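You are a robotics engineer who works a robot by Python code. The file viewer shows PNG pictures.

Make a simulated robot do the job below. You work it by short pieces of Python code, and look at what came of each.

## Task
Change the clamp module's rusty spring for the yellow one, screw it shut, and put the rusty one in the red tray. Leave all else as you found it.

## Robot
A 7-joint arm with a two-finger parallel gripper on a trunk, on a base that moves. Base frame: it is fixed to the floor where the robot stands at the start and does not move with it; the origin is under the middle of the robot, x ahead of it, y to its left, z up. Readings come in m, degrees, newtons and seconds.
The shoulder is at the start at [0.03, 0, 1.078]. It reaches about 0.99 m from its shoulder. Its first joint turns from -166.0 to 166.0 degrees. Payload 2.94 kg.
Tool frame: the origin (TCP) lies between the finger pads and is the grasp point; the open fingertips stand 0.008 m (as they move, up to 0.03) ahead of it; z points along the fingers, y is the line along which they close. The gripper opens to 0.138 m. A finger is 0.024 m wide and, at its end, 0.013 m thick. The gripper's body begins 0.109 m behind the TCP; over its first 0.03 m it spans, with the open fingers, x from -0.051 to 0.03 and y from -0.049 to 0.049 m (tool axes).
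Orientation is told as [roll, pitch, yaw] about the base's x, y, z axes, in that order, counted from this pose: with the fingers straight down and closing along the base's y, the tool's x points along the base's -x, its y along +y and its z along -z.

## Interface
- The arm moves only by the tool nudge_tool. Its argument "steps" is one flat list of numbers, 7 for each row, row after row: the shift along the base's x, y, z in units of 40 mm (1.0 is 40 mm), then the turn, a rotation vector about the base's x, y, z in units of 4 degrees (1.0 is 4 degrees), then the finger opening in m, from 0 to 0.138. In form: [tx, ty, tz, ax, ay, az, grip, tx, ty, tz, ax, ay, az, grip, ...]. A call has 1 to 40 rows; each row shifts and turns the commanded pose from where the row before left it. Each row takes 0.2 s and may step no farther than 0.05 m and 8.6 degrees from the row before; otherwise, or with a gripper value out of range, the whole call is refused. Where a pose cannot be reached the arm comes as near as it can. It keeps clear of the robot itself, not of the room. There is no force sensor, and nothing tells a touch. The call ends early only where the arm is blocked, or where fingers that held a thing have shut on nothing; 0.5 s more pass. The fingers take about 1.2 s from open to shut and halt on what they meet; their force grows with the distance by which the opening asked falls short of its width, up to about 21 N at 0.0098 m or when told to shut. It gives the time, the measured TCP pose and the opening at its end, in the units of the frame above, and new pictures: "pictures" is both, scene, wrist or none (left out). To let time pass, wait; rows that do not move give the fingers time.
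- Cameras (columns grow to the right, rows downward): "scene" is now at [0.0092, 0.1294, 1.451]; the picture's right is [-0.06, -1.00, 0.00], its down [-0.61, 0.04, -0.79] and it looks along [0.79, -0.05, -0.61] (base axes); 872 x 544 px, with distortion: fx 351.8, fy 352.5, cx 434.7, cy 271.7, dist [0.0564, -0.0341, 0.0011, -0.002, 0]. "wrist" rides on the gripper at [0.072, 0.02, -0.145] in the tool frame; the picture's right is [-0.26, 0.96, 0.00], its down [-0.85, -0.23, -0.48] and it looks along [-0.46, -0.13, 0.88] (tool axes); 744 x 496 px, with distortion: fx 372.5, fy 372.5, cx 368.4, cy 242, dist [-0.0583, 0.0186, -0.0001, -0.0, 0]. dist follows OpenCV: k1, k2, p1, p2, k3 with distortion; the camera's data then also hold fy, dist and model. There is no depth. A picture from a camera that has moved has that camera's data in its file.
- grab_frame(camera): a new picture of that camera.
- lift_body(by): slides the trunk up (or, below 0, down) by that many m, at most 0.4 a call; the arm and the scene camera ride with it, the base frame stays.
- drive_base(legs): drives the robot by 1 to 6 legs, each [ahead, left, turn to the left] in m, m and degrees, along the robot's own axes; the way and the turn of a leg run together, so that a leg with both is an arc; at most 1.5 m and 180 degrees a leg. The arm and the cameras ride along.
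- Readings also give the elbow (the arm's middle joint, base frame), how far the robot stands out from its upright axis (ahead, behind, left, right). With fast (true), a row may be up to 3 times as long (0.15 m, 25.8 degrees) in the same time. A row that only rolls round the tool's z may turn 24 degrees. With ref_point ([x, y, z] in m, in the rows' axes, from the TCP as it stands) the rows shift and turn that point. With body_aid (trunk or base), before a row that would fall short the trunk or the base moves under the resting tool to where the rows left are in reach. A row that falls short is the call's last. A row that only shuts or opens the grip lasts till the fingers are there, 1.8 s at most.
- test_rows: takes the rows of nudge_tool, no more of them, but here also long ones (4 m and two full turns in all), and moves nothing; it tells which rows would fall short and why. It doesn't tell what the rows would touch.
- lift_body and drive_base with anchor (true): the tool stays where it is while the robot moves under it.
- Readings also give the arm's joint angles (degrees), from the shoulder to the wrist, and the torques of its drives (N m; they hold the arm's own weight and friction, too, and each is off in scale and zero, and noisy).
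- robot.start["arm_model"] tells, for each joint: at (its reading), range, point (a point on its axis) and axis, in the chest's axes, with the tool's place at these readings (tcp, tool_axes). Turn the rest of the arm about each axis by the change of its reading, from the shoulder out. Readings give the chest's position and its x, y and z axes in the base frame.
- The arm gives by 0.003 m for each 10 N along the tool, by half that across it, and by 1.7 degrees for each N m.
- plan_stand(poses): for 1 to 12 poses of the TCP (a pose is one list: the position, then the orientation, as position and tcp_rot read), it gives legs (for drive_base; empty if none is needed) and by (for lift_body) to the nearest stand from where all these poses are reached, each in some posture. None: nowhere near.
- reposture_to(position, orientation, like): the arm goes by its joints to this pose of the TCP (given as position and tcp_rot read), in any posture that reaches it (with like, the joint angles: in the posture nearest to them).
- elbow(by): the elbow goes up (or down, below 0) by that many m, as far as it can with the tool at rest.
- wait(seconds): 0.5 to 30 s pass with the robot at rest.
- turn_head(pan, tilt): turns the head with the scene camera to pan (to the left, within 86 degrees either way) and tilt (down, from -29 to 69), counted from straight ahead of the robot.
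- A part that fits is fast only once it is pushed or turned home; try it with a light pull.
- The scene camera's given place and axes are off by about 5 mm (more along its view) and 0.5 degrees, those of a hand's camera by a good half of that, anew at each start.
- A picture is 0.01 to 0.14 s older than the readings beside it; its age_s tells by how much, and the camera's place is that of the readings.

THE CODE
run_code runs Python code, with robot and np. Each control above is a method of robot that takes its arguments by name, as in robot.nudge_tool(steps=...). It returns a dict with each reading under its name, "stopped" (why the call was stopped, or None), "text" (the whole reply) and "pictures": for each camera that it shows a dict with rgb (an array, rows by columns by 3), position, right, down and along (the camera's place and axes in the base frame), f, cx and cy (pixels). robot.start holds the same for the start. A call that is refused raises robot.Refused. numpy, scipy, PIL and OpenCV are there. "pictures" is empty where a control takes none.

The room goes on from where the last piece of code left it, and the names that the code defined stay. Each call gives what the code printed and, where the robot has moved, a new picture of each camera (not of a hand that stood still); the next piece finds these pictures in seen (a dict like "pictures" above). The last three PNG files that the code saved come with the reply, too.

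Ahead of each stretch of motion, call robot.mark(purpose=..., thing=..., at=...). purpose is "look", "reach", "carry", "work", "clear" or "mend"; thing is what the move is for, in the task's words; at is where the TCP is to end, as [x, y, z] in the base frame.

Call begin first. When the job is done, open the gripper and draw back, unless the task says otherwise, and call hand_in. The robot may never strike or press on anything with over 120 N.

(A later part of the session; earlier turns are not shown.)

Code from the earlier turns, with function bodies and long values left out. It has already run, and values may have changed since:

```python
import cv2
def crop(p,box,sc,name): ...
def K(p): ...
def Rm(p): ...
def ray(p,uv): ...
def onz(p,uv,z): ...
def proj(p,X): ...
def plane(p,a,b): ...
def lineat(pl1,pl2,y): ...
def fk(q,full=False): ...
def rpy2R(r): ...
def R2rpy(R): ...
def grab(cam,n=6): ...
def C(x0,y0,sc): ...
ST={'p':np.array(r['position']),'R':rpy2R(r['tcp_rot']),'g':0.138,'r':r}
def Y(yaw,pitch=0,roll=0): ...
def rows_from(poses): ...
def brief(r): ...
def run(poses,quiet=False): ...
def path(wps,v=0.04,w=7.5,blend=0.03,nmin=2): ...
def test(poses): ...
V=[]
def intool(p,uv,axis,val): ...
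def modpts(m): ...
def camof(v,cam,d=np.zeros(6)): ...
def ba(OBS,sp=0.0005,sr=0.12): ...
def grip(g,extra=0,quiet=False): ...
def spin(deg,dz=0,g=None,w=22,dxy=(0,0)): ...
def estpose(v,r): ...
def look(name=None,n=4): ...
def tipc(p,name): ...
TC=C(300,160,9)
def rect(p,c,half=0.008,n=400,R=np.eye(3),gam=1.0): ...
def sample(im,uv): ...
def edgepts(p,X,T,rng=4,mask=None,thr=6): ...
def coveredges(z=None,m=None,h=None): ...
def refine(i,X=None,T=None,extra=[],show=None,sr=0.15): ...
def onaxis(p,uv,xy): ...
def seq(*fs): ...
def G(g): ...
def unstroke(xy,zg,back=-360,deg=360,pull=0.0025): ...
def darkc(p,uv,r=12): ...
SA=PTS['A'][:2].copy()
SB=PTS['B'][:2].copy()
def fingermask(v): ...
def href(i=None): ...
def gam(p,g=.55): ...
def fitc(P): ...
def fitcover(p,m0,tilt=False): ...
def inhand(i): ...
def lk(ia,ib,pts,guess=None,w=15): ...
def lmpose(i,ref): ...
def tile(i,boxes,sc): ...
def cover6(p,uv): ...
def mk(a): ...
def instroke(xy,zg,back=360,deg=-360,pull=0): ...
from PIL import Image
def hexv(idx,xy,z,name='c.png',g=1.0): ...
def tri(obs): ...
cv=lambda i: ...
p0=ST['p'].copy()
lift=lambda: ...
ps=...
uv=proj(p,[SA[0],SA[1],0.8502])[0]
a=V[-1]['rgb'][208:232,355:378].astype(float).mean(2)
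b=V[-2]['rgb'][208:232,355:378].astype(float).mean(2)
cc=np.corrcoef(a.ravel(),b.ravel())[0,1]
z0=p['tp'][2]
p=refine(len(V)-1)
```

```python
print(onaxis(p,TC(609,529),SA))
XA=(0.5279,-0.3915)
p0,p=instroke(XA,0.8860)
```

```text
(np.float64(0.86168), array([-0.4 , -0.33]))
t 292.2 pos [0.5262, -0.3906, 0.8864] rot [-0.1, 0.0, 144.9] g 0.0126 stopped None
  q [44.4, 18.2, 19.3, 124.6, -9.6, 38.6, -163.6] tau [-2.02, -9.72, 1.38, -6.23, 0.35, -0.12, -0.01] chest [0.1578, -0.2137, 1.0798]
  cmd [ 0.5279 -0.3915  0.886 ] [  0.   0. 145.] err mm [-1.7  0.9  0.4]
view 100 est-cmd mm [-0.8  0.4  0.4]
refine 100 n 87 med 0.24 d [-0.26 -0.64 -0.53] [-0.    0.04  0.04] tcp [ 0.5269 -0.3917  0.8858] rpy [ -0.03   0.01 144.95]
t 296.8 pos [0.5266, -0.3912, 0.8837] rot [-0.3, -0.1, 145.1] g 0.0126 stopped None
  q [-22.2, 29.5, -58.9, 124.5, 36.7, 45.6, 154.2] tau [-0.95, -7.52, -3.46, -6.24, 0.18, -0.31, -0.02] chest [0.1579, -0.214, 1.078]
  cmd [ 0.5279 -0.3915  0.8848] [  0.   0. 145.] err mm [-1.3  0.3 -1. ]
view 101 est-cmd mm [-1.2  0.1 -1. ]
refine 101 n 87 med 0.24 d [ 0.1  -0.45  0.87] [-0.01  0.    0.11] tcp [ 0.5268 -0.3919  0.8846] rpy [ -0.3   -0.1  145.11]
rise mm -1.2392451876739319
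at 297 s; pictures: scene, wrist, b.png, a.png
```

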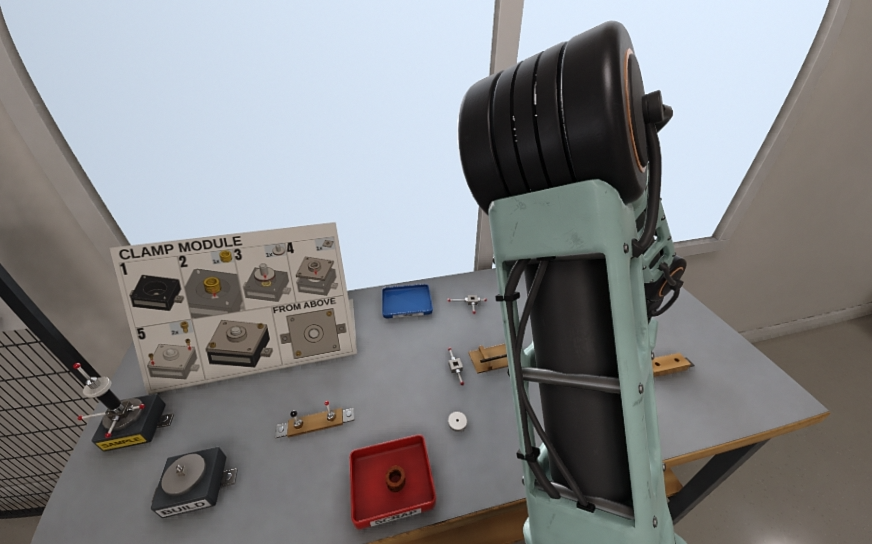

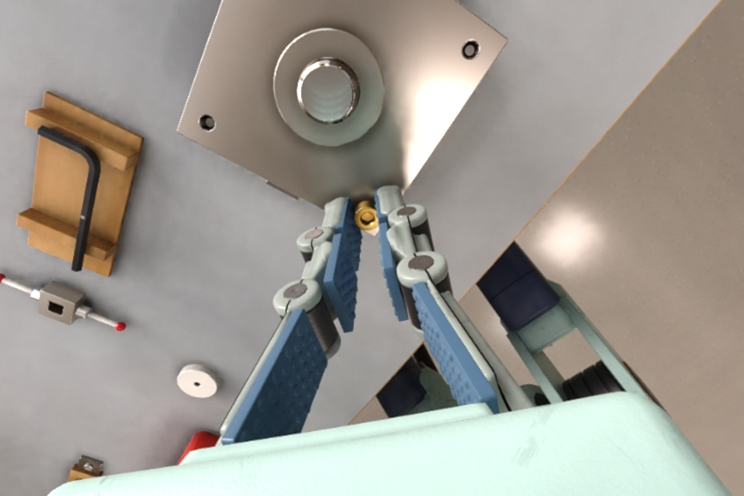

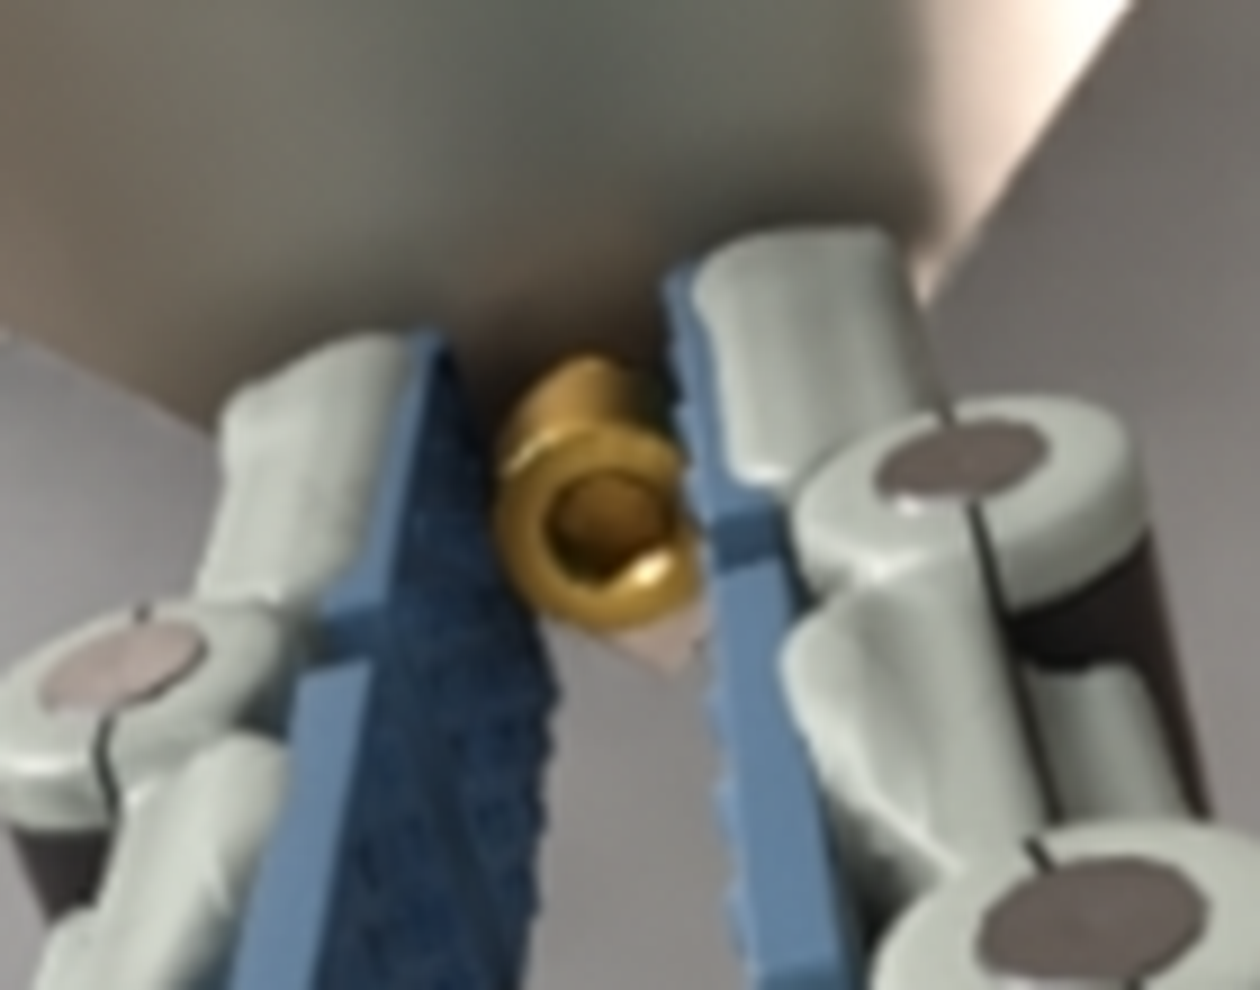

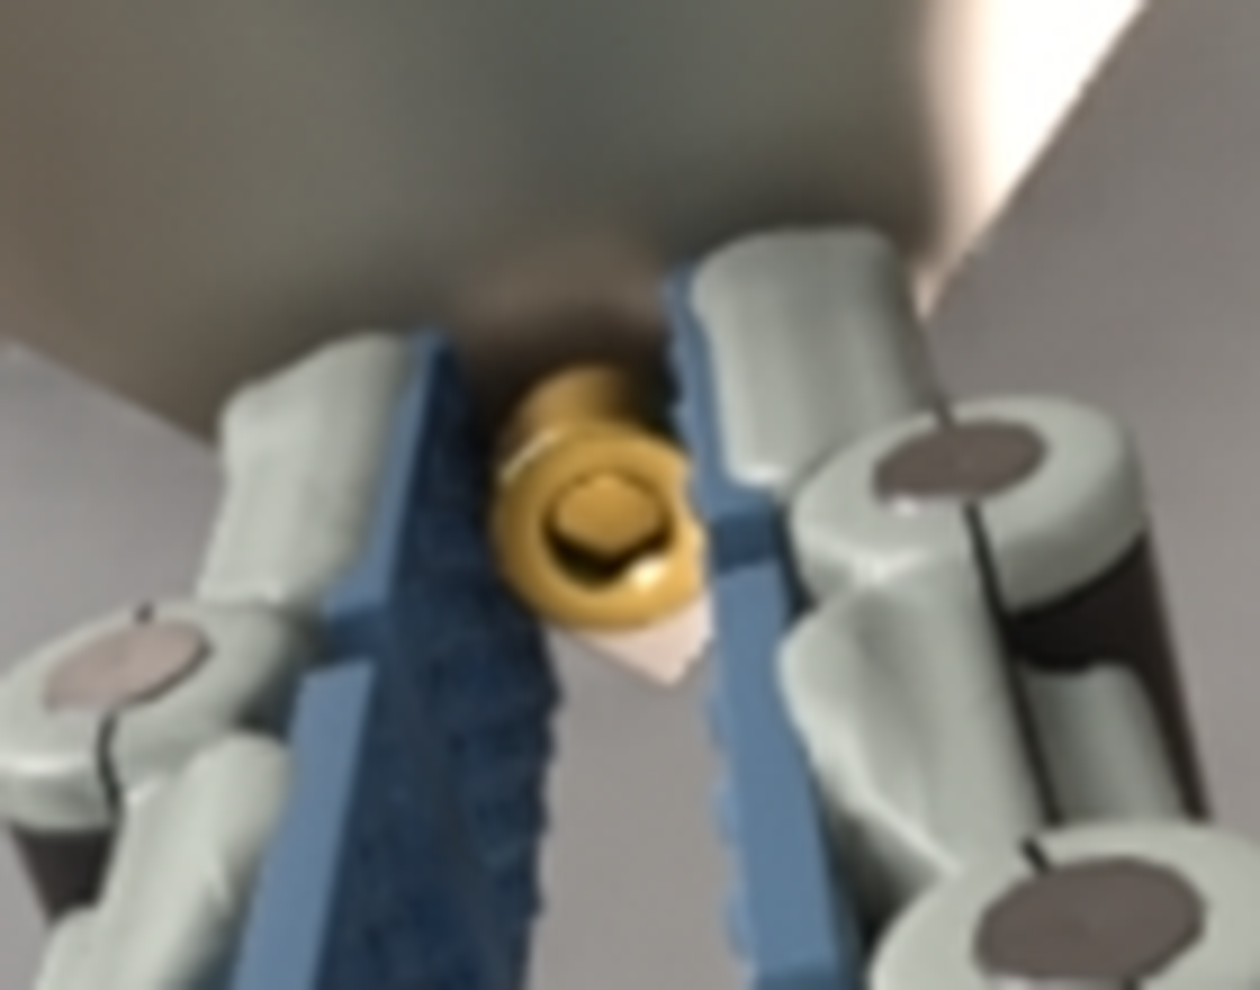

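```python
print(onaxis(p,TC(607,527),SA))
XA=(0.5277,-0.3914)
p0,p=instroke(XA,0.8855)
off=V[-2]['cp'][2]-V[-2]['cmdp'][2];print('off',off)
p0,p=instroke(XA,float(np.clip(0.8838-off+0.0006,0.884,0.888)))
```

```text
(np.float64(0.86044), array([-0.39, -0.32]))
t 301.6 pos [0.5263, -0.3929, 0.8837] rot [-0.1, -0.1, 145.1] g 0.0126 stopped None
  q [45.2, 18.7, 20.1, 124.4, -10.1, 38.4, -163.5] tau [-1.08, -9.37, 0.28, -5.99, -0.15, 0.05, -0.01] chest [0.1582, -0.2141, 1.078]
  cmd [ 0.5277 -0.3914  0.8855] [  0.   0. 145.] err mm [-1.4 -1.5 -1.8]
view 102 est-cmd mm [-0.6 -0.6 -2. ]
refine 102 n 88 med 0.25 d [ 0.6  -0.31 -0.34] [0.01 0.03 0.12] tcp [ 0.5277 -0.3923  0.8832] rpy [ -0.04  -0.12 145.17]
t 306.2 pos [0.5275, -0.3913, 0.8824] rot [0.2, -0.1, 144.8] g 0.0126 stopped None
  q [-22.3, 29.7, -58.5, 124.4, 36.3, 45.1, 155.0] tau [-1.66, -8.41, -2.09, -5.53, 0.53, 0.5, -0.03] chest [0.158, -0.2144, 1.0775]
  cmd [ 0.5277 -0.3914  0.8842] [  0.   0. 145.] err mm [-0.2  0.1 -1.9]
view 103 est-cmd mm [ 0.3 -0.1 -2. ]
refine 103 n 88 med 0.26 d [-0.   -0.59  0.14] [-0.    0.01  0.11] tcp [ 0.528  -0.3921  0.8823] rpy [  0.26  -0.02 144.93]
rise mm -0.8040560383065776
off -0.002006660899982915
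t 310.9 pos [0.5284, -0.3915, 0.8839] rot [0.1, -0.1, 145.0] g 0.0126 stopped None
  q [45.3, 18.7, 20.3, 124.3, -10.4, 38.6, -163.1] tau [-1.27, -9.62, 0.88, -6.28, 0.09, -0.03, -0.01] chest [0.1581, -0.2143, 1.0775]
  cmd [ 0.5277 -0.3914  0.8864] [  0.   0. 145.] err mm [ 0.7 -0.1 -2.5]
view 104 est-cmd mm [ 0.3 -0.3 -3.6]
refine 104 n 88 med 0.24 d [-0.13 -0.44  0.43] [-0.01  0.01  0.03] tcp [ 0.5279 -0.3922  0.8833] rpy [  0.13  -0.09 145.02]
t 315.5 pos [0.5275, -0.3915, 0.8819] rot [-0.1, 0.2, 145.0] g 0.0126 stopped None
  q [-21.9, 29.6, -58.0, 124.6, 36.5, 44.7, 154.7] tau [-1.97, -7.44, -2.12, -4.87, 0.64, 0.21, 0.02] chest [0.1586, -0.2134, 1.0785]
  cmd [ 0.5277 -0.3914  0.8852] [  0.   0. 145.] err mm [-0.2 -0.1 -3.3]
view 105 est-cmd mm [ 0.3 -0.2 -2.8]
refine 105 n 88 med 0.25 d [-0.25 -0.68 -0.02] [-0.01  0.01  0.12] tcp [ 0.5277 -0.3923  0.8824] rpy [  0.     0.18 145.06]
rise mm -0.9004332961654038
at 315 s; pictures: scene, wrist, b.png, a.png
```

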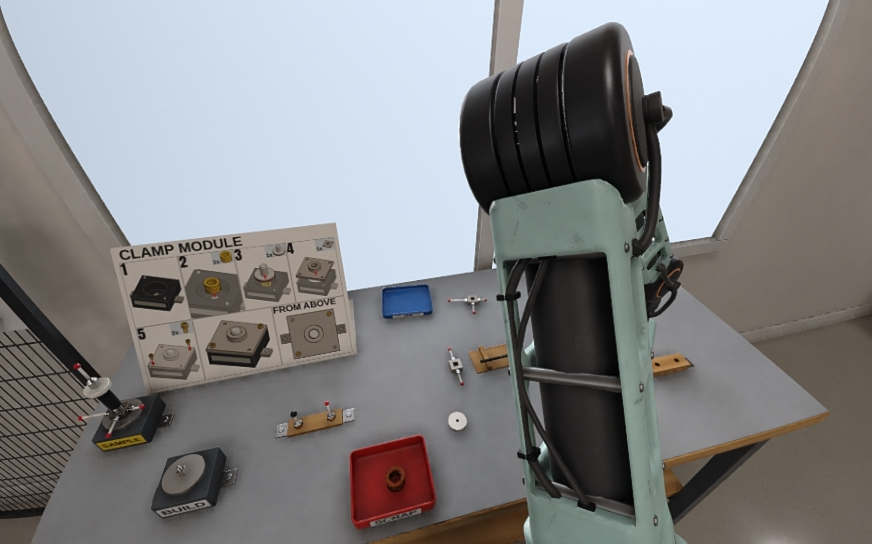

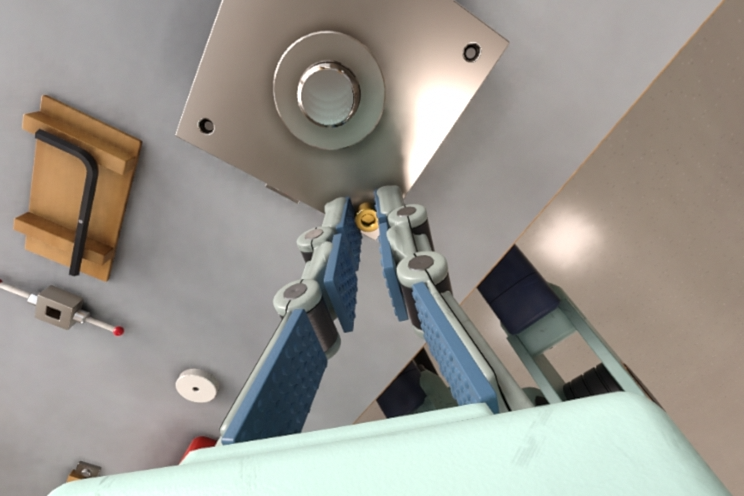

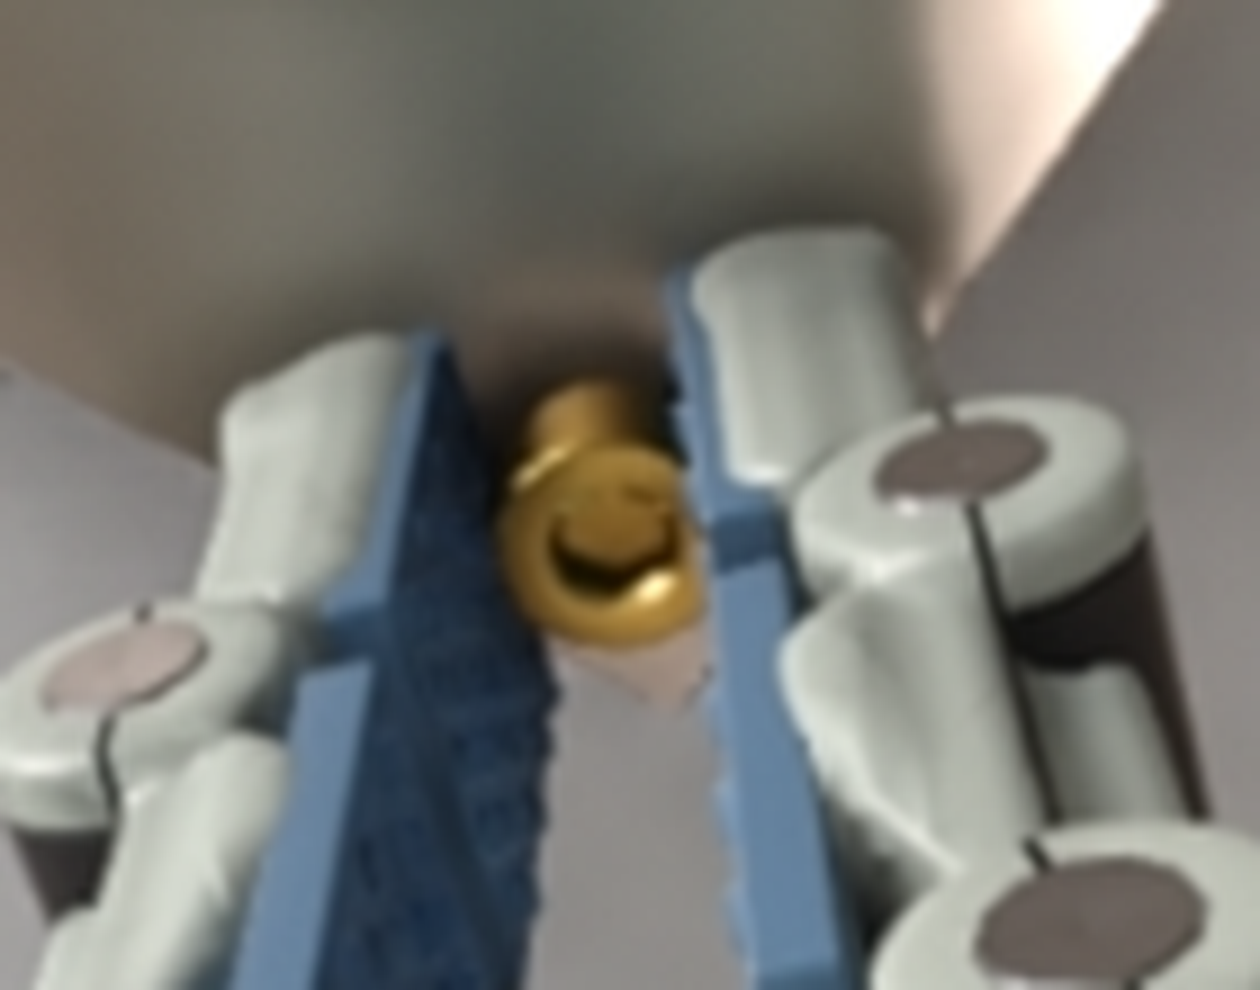

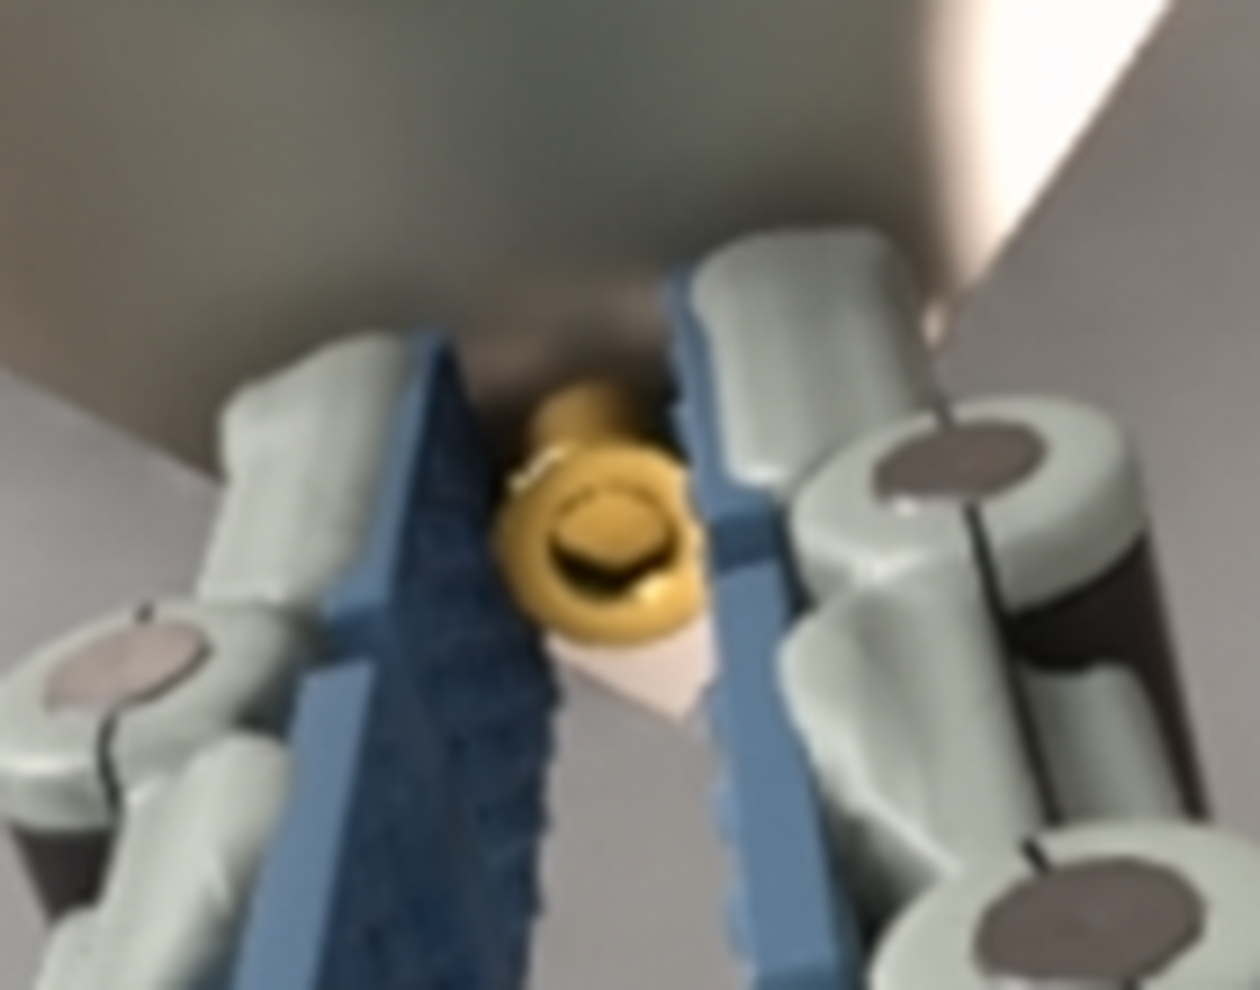

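```python
print(onaxis(p0,TC(614,543),SA),onaxis(p,TC(613,542),SA))
p0,p=instroke((0.5274,-0.3913),0.8862,back=330,deg=-240)
hexv([105,106,107],SA,0.8577,g=0.8)
```

```text
(np.float64(0.85923), array([-0.38, -0.32])) (np.float64(0.858), array([-0.42, -0.35]))
t 320.0 pos [0.527, -0.391, 0.8822] rot [-0.2, 0.1, 115.3] g 0.0126 stopped None
  q [40.5, 18.3, 14.8, 124.7, -7.3, 37.6, -136.2] tau [-1.16, -8.89, 0.25, -5.66, 0.04, -0.06, 0.04] chest [0.1588, -0.2133, 1.0784]
  cmd [ 0.5274 -0.3913  0.8862] [  0.   0. 115.] err mm [-0.4  0.3 -4. ]
view 106 est-cmd mm [ 0.  -0.  -4.1]
refine 106 n 89 med 0.13 d [-0.31  0.14 -0.04] [ 0.01 -0.02 -0.02] tcp [ 0.5271 -0.3912  0.8821] rpy [ -0.21   0.09 115.29]
t 323.4 pos [0.5294, -0.3893, 0.8826] rot [-0.1, 0.0, -125.0] g 0.0135 stopped None
  q [-5.6, 21.8, -37.3, 124.3, 20.5, 40.0, 79.0] tau [-0.33, -7.95, -3.0, -6.46, -0.26, -0.45, 0.03] chest [0.1572, -0.2126, 1.0778]
  cmd [ 0.5274 -0.3913  0.8854] [   0.    0. -125.] err mm [ 2.   2.  -2.8]
view 107 est-cmd mm [ 1.7  2.1 -2.9]
refine 107 n 115 med 0.05 d [ 0.92 -2.12 -2.54] [0.1  0.08 0.23] tcp [ 0.53   -0.3914  0.88  ] rpy [  -0.19    0.06 -124.8 ]
rise mm -2.130747566872482
at 323 s; pictures: scene, wrist, b.png, a.png, c.png
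```

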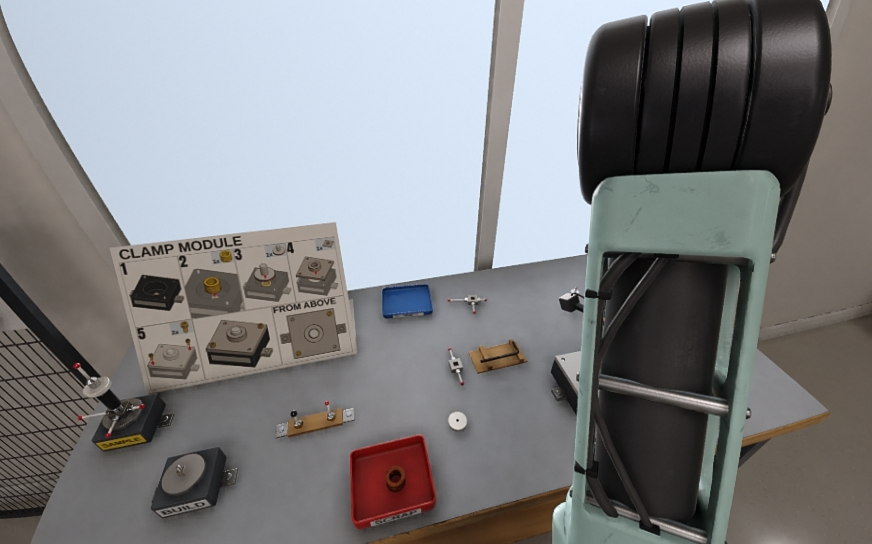

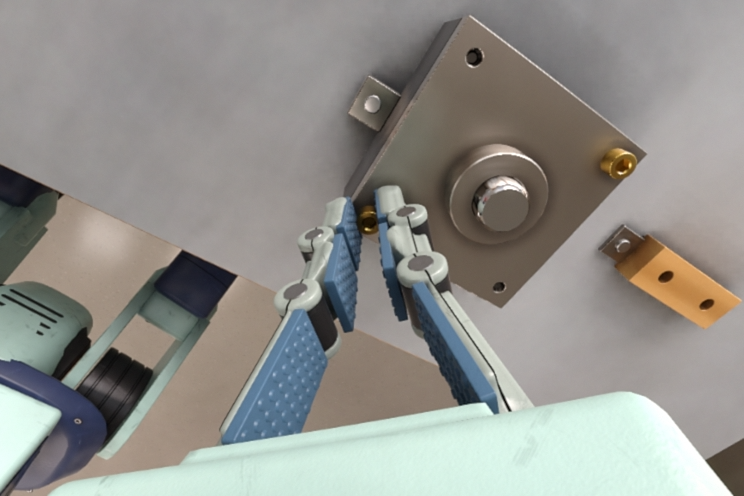

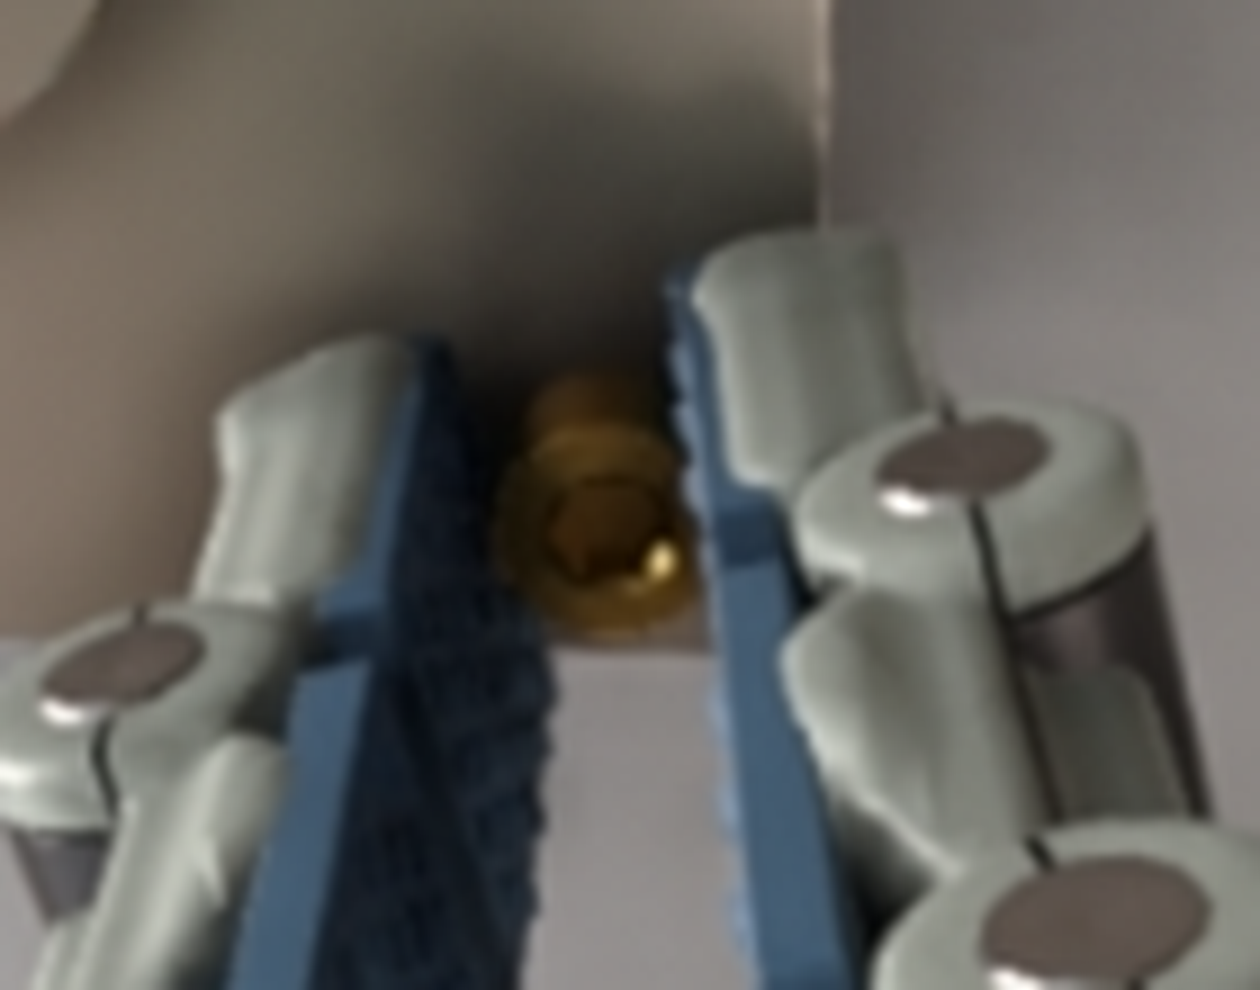

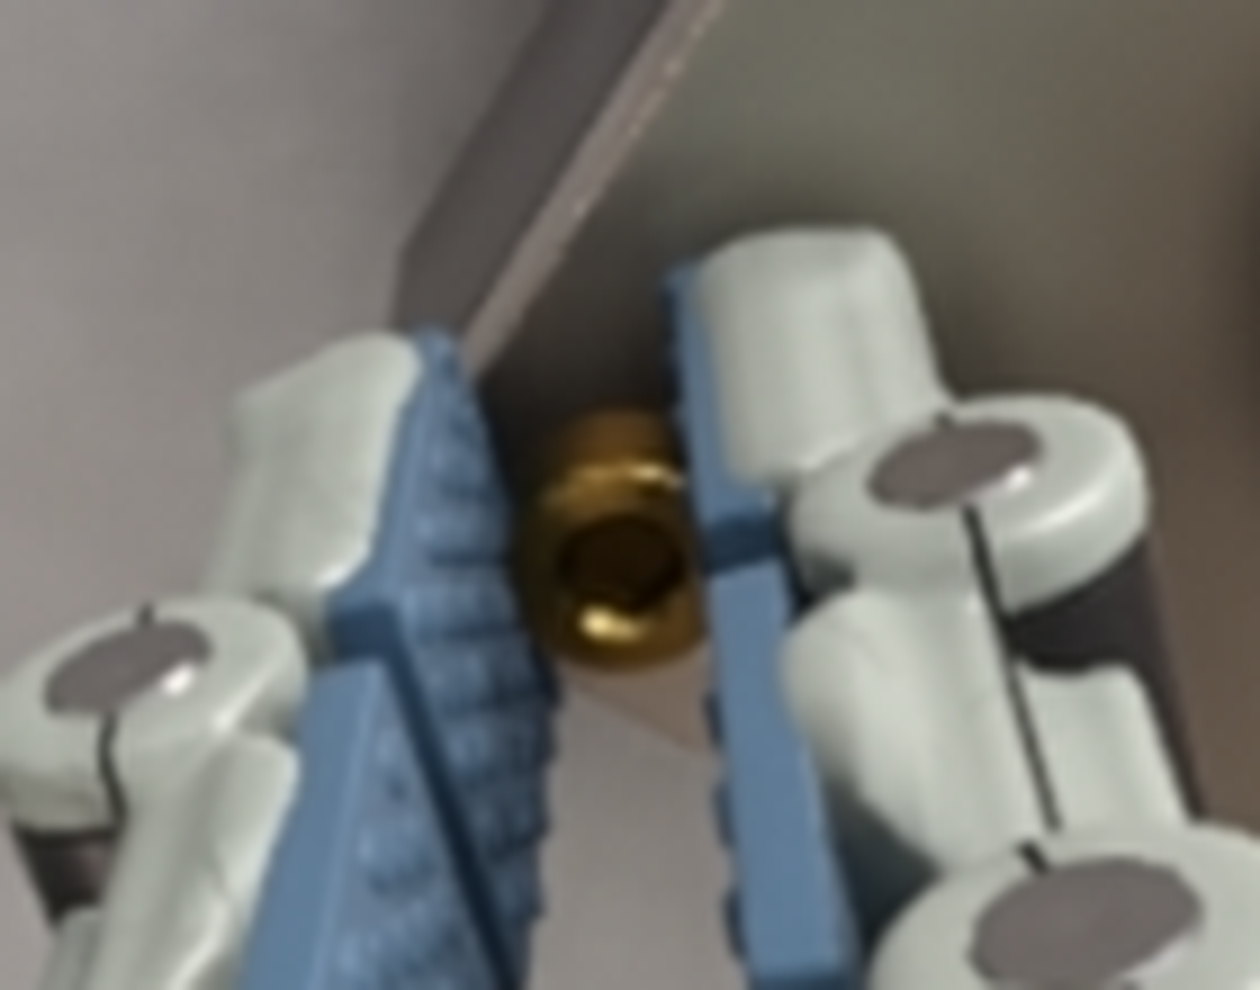

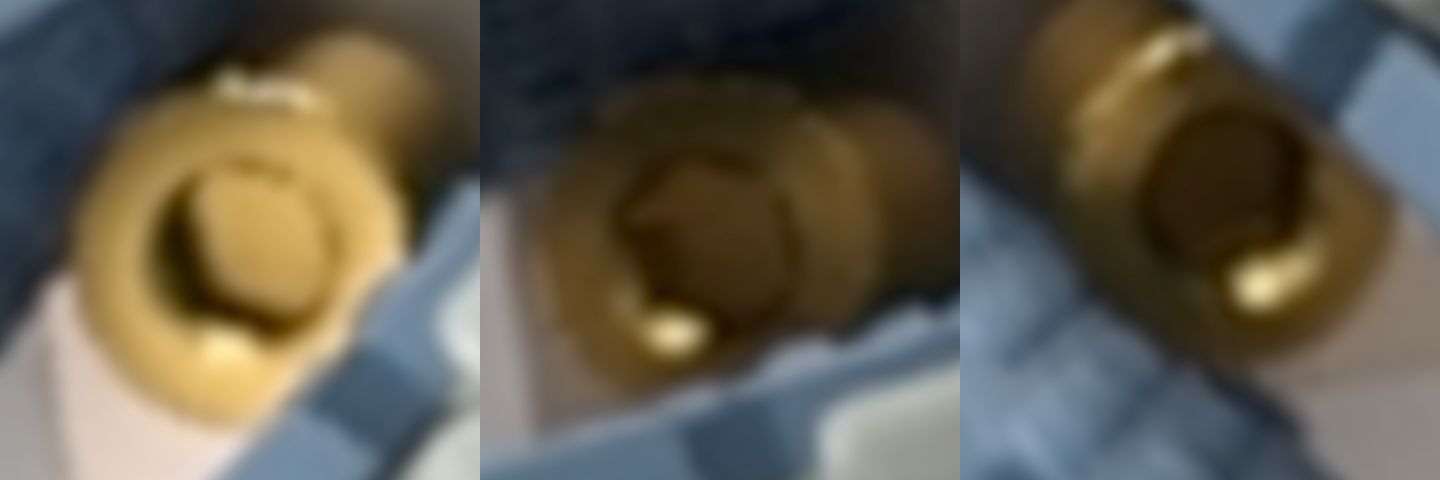

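```python
r=run(spin(-90,dz=0.0003,w=15))
p=look();tipc(p,'a.png');p=refine(len(V)-1)
hexv([105,107,108],SA,0.8577,g=0.8)
```

```text
t 325.1 pos [0.5275, -0.3914, 0.882] rot [-0.1, 0.0, 145.2] g 0.0135 stopped None
  q [-21.9, 29.6, -58.2, 124.4, 36.4, 45.1, 154.4] tau [-0.87, -8.4, -3.0, -5.38, 0.12, 0.45, 0.08] chest [0.1574, -0.2131, 1.0778]
  cmd [ 0.5274 -0.3913  0.8857] [  0.   0. 145.] err mm [ 0.1 -0.1 -3.7]
view 108 est-cmd mm [ 0.3 -0.7 -3.9]
refine 108 n 88 med 0.3 d [ 0.35 -0.41  0.49] [-0.01 -0.01  0.1 ] tcp [ 0.528  -0.3925  0.8822] rpy [ -0.04   0.05 145.29]
at 325 s; pictures: scene, wrist, a.png, c.png
```

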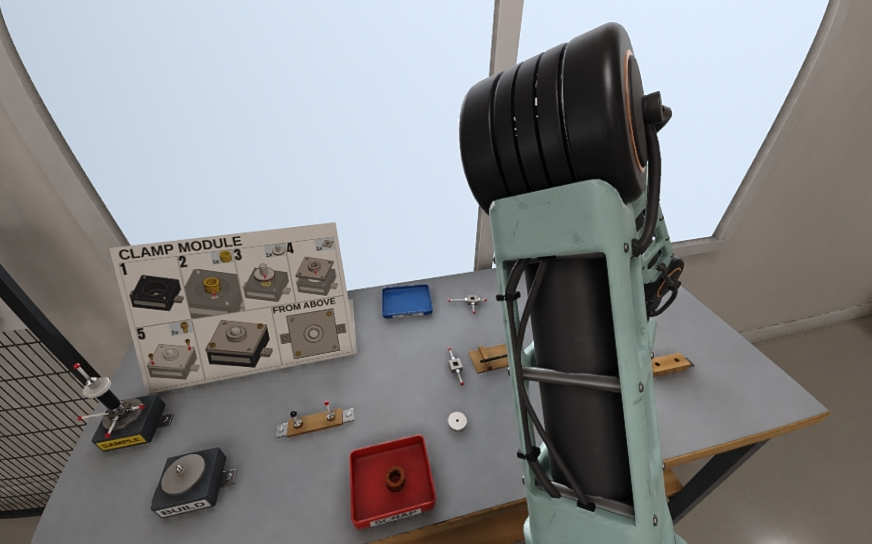

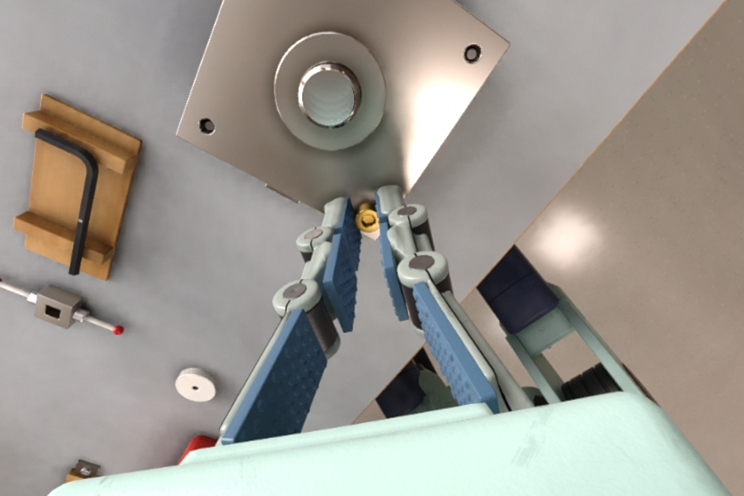

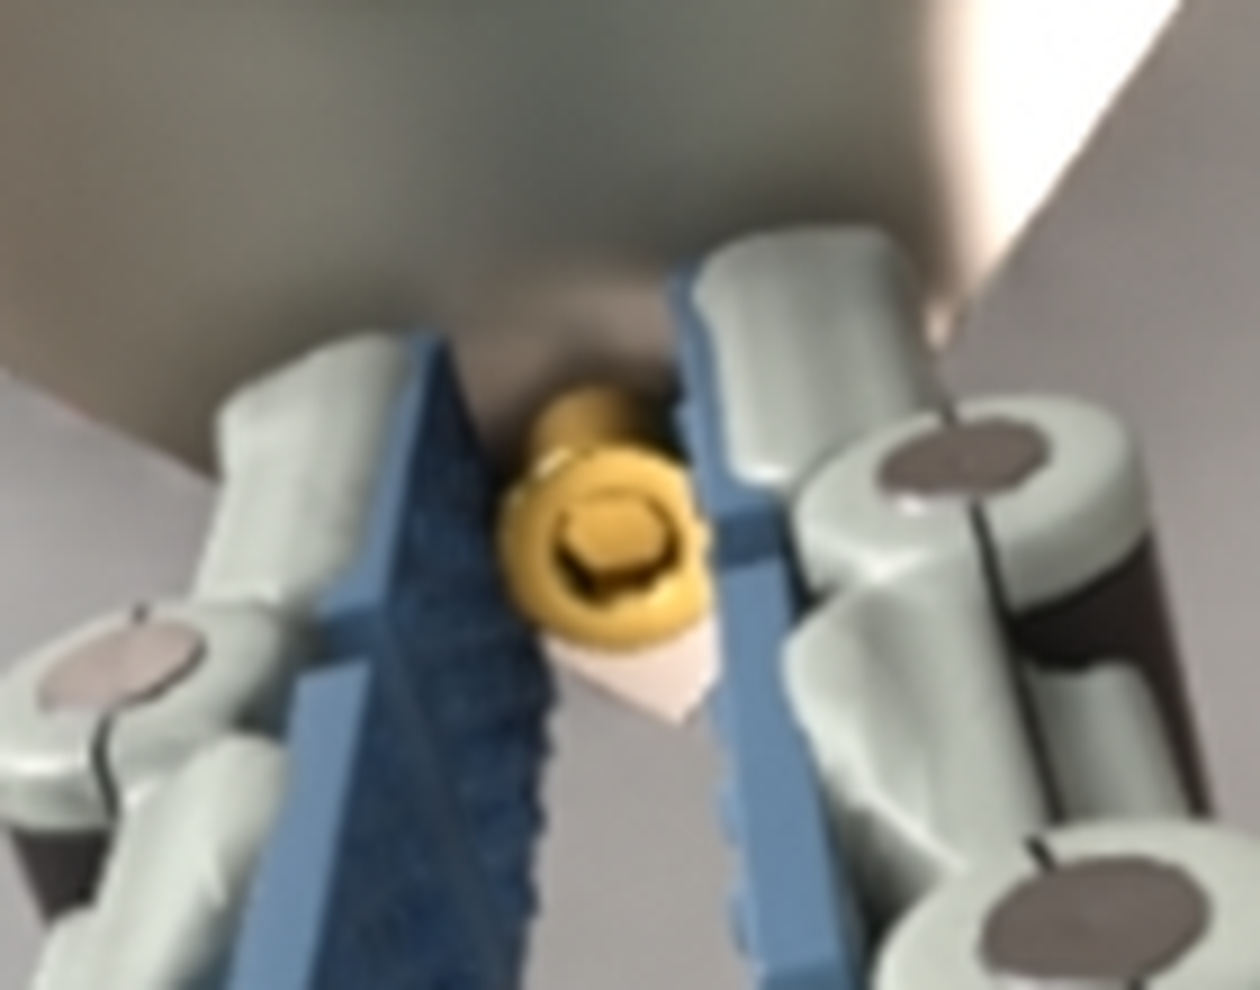

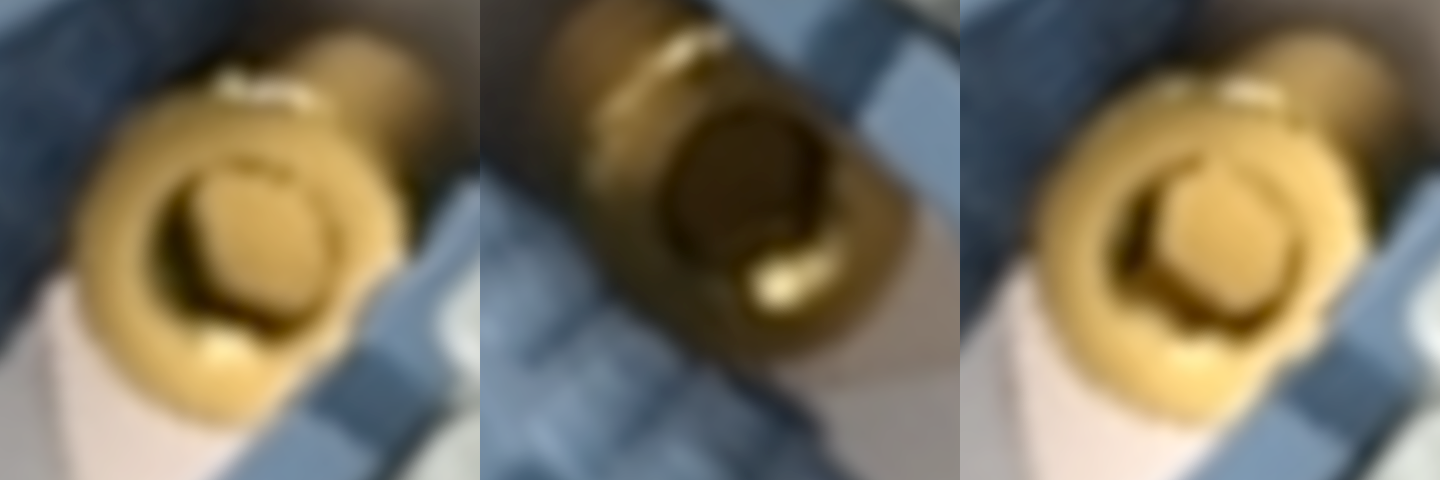

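```python
print(onaxis(cv(105),TC(613,542),SA),onaxis(cv(108),TC(617,546),SA))
ims=[]
for i,uv,g in [(107,(622,565),0.5),(108,(617,546),1.0),(92,None,0.7)]:
    q=cv(i);c=onz(q,TC(*uv),0.8577) if uv else np.array([SB[0]-0.0006,SB[1]+0.0004,0.8577])
    im=rect(q,c,0.006,520,gam=g).astype(float);lo,hi=np.percentile(im[130:390,130:390],[1,97]);im=np.clip((im-lo)/(hi-lo)*255,0,255).astype(np.uint8).copy()
    for a0,col in [(-4,(0,255,0)),(26,(255,0,255))]:
        for k in range(6):
            a=np.radians(a0+60*k);cv2.circle(im,(int(260-np.sin(a)*165),int(260-np.cos(a)*165)),4,col,-1)
    ims.append(im)
Image.fromarray(np.hstack(ims)).save('c.png')
```

```text
(np.float64(0.858), array([-0.42, -0.35])) (np.float64(0.85775), array([-0.48, -0.4 ]))
at 325 s; pictures: c.png
```

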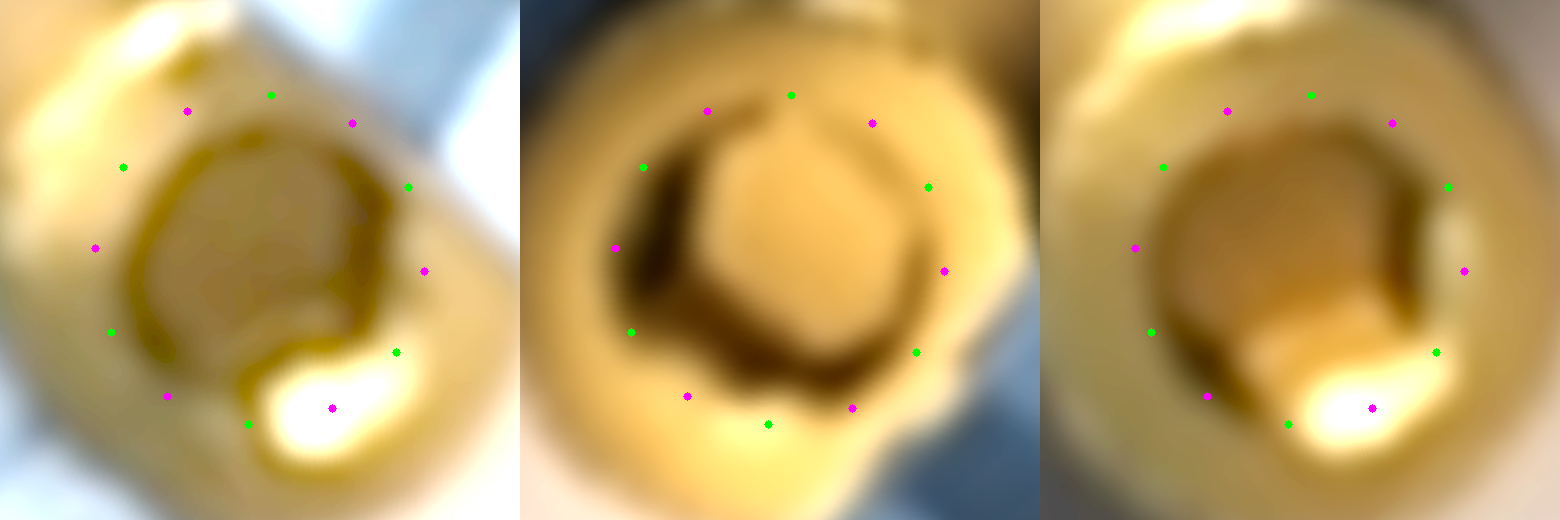

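```python
robot.mark(purpose='clear',thing='front screw',at=[0.49,-0.44,1.03])
ps=seq(G(0.024),lambda:path([(ST['p']+[0,0,0.05],Y(160),0.03),([0.49,-0.44,1.033],Y(-100),0.06)],v=0.025,w=8.2,blend=0.02))
test(ps);r=run(ps)
p=look('w.png')
s=grab('scene',6);crop(s,(60,230,720,544),2,'c.png')
```

```text
every row is in reach
t 329.4 pos [0.4911, -0.4379, 1.0299] rot [0.0, -0.2, -99.8] g 0.0592 stopped None
  q [-13.0, 4.6, -51.5, 115.1, 3.9, 62.0, 59.3] tau [-0.85, -4.84, -0.78, -7.75, 0.07, 0.03, 0.0] chest [0.1574, -0.213, 1.0778]
  cmd [ 0.49  -0.44   1.033] [   0.    0. -100.] err mm [ 1.1  2.1 -3.1]
view 109 est-cmd mm [ 0.9  1.4 -2.9]
at 329 s; pictures: scene, wrist, w.png, c.png
```

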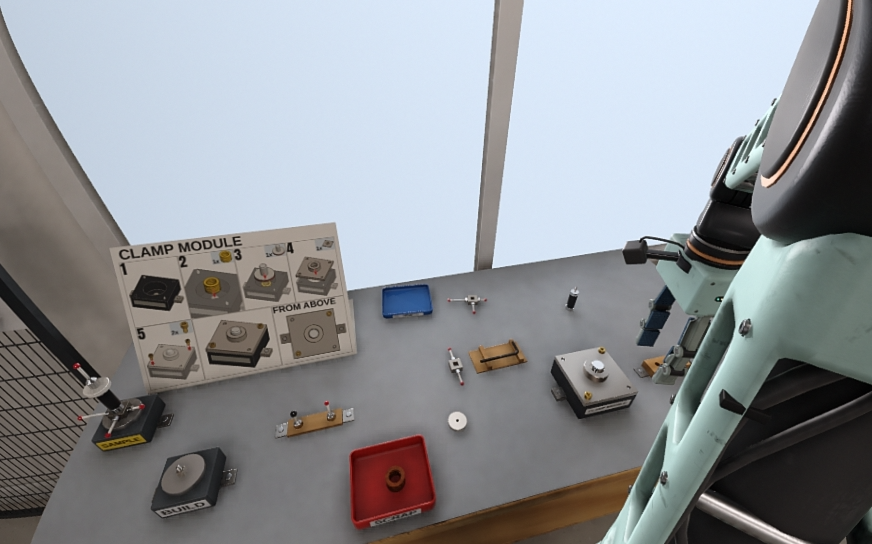

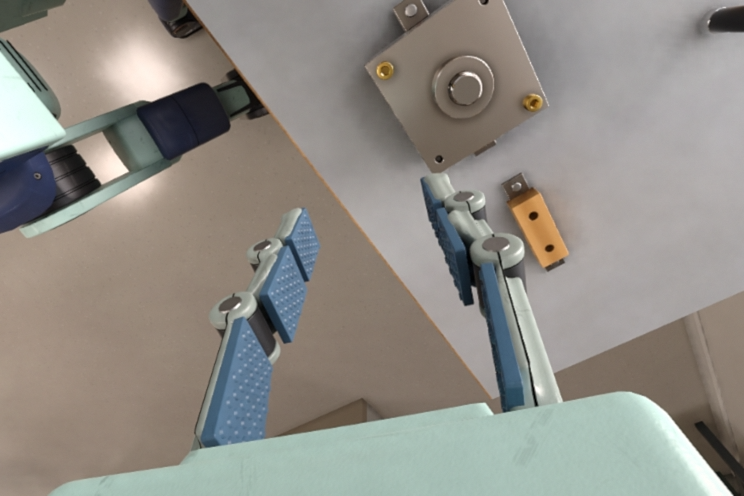

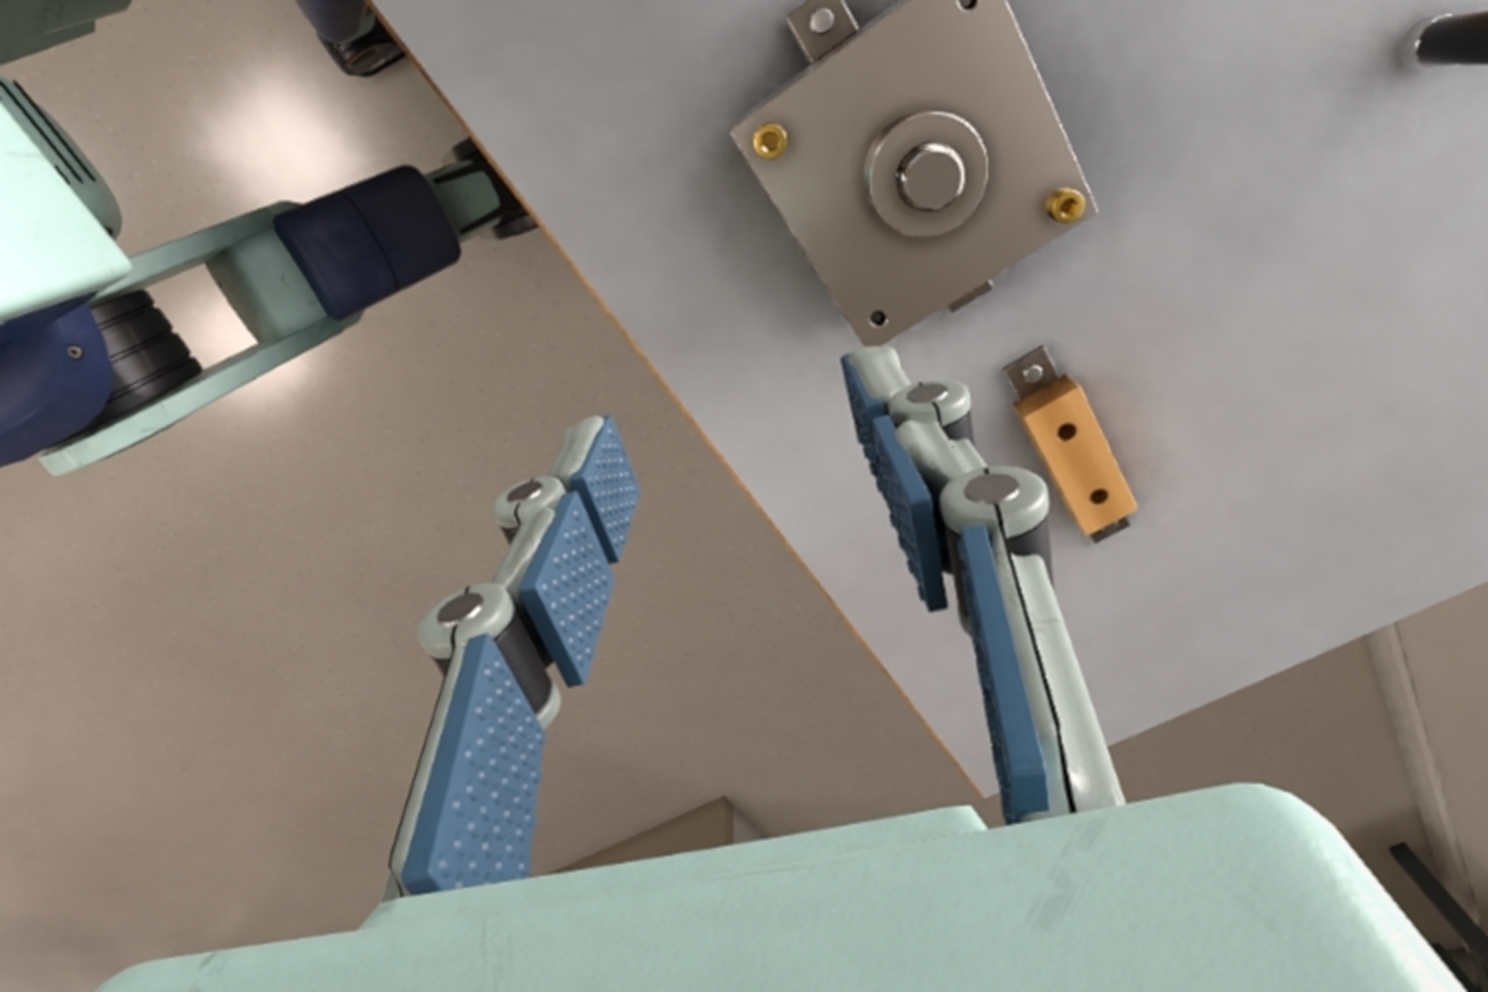

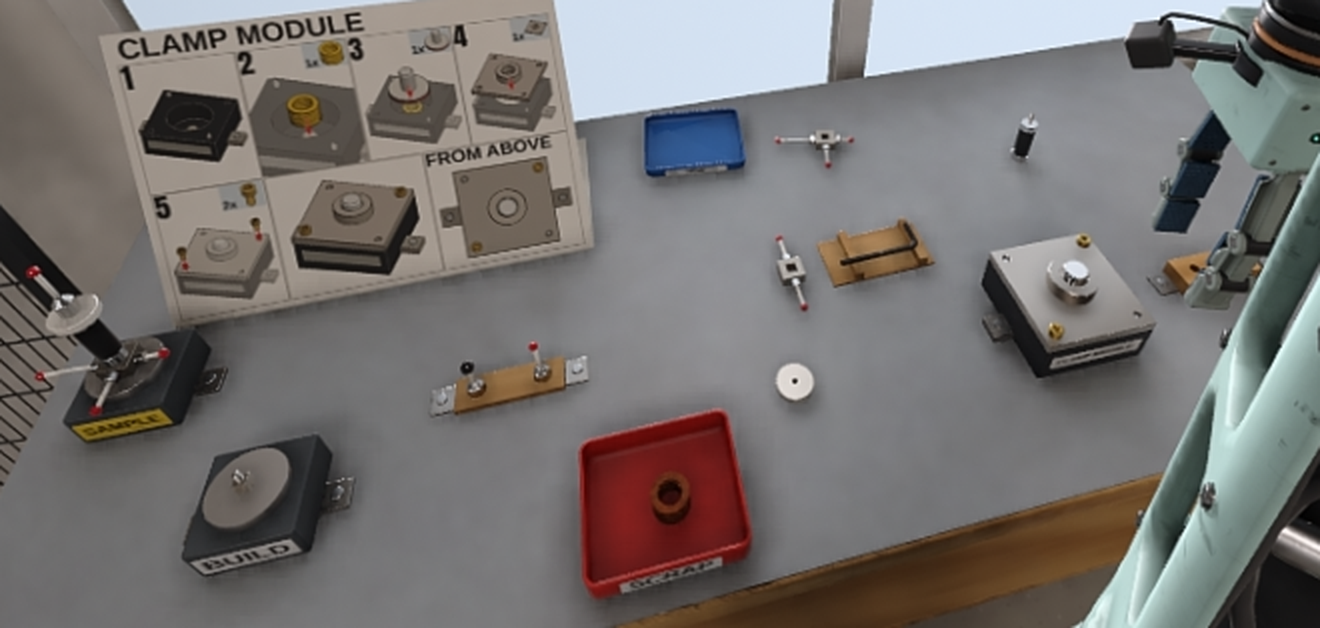

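```python
s0=dict(robot.start['pictures']['scene'])
for k in ('dist','fy'):
    if k not in s0 and k in s: s0[k]=s[k]
def top(q):
    xs=np.arange(1.02,0.28,-0.001);ys=np.arange(0.65,-0.75,-0.001);X,Yy=np.meshgrid(xs,ys,indexing='ij')
    uv=proj(q,np.c_[X.ravel(),Yy.ravel(),np.full(X.size,0.80)]).reshape(*X.shape,2).astype(np.float32)
    return cv2.remap(np.asarray(q['rgb']).astype(np.uint8),uv[...,0],uv[...,1],cv2.INTER_CUBIC)
Image.fromarray(np.vstack([top(s0),top(s)])).save('c.png')
crop(s,(540,335,650,425),10,'a.png')
```

```text
at 329 s; pictures: c.png, a.png
```

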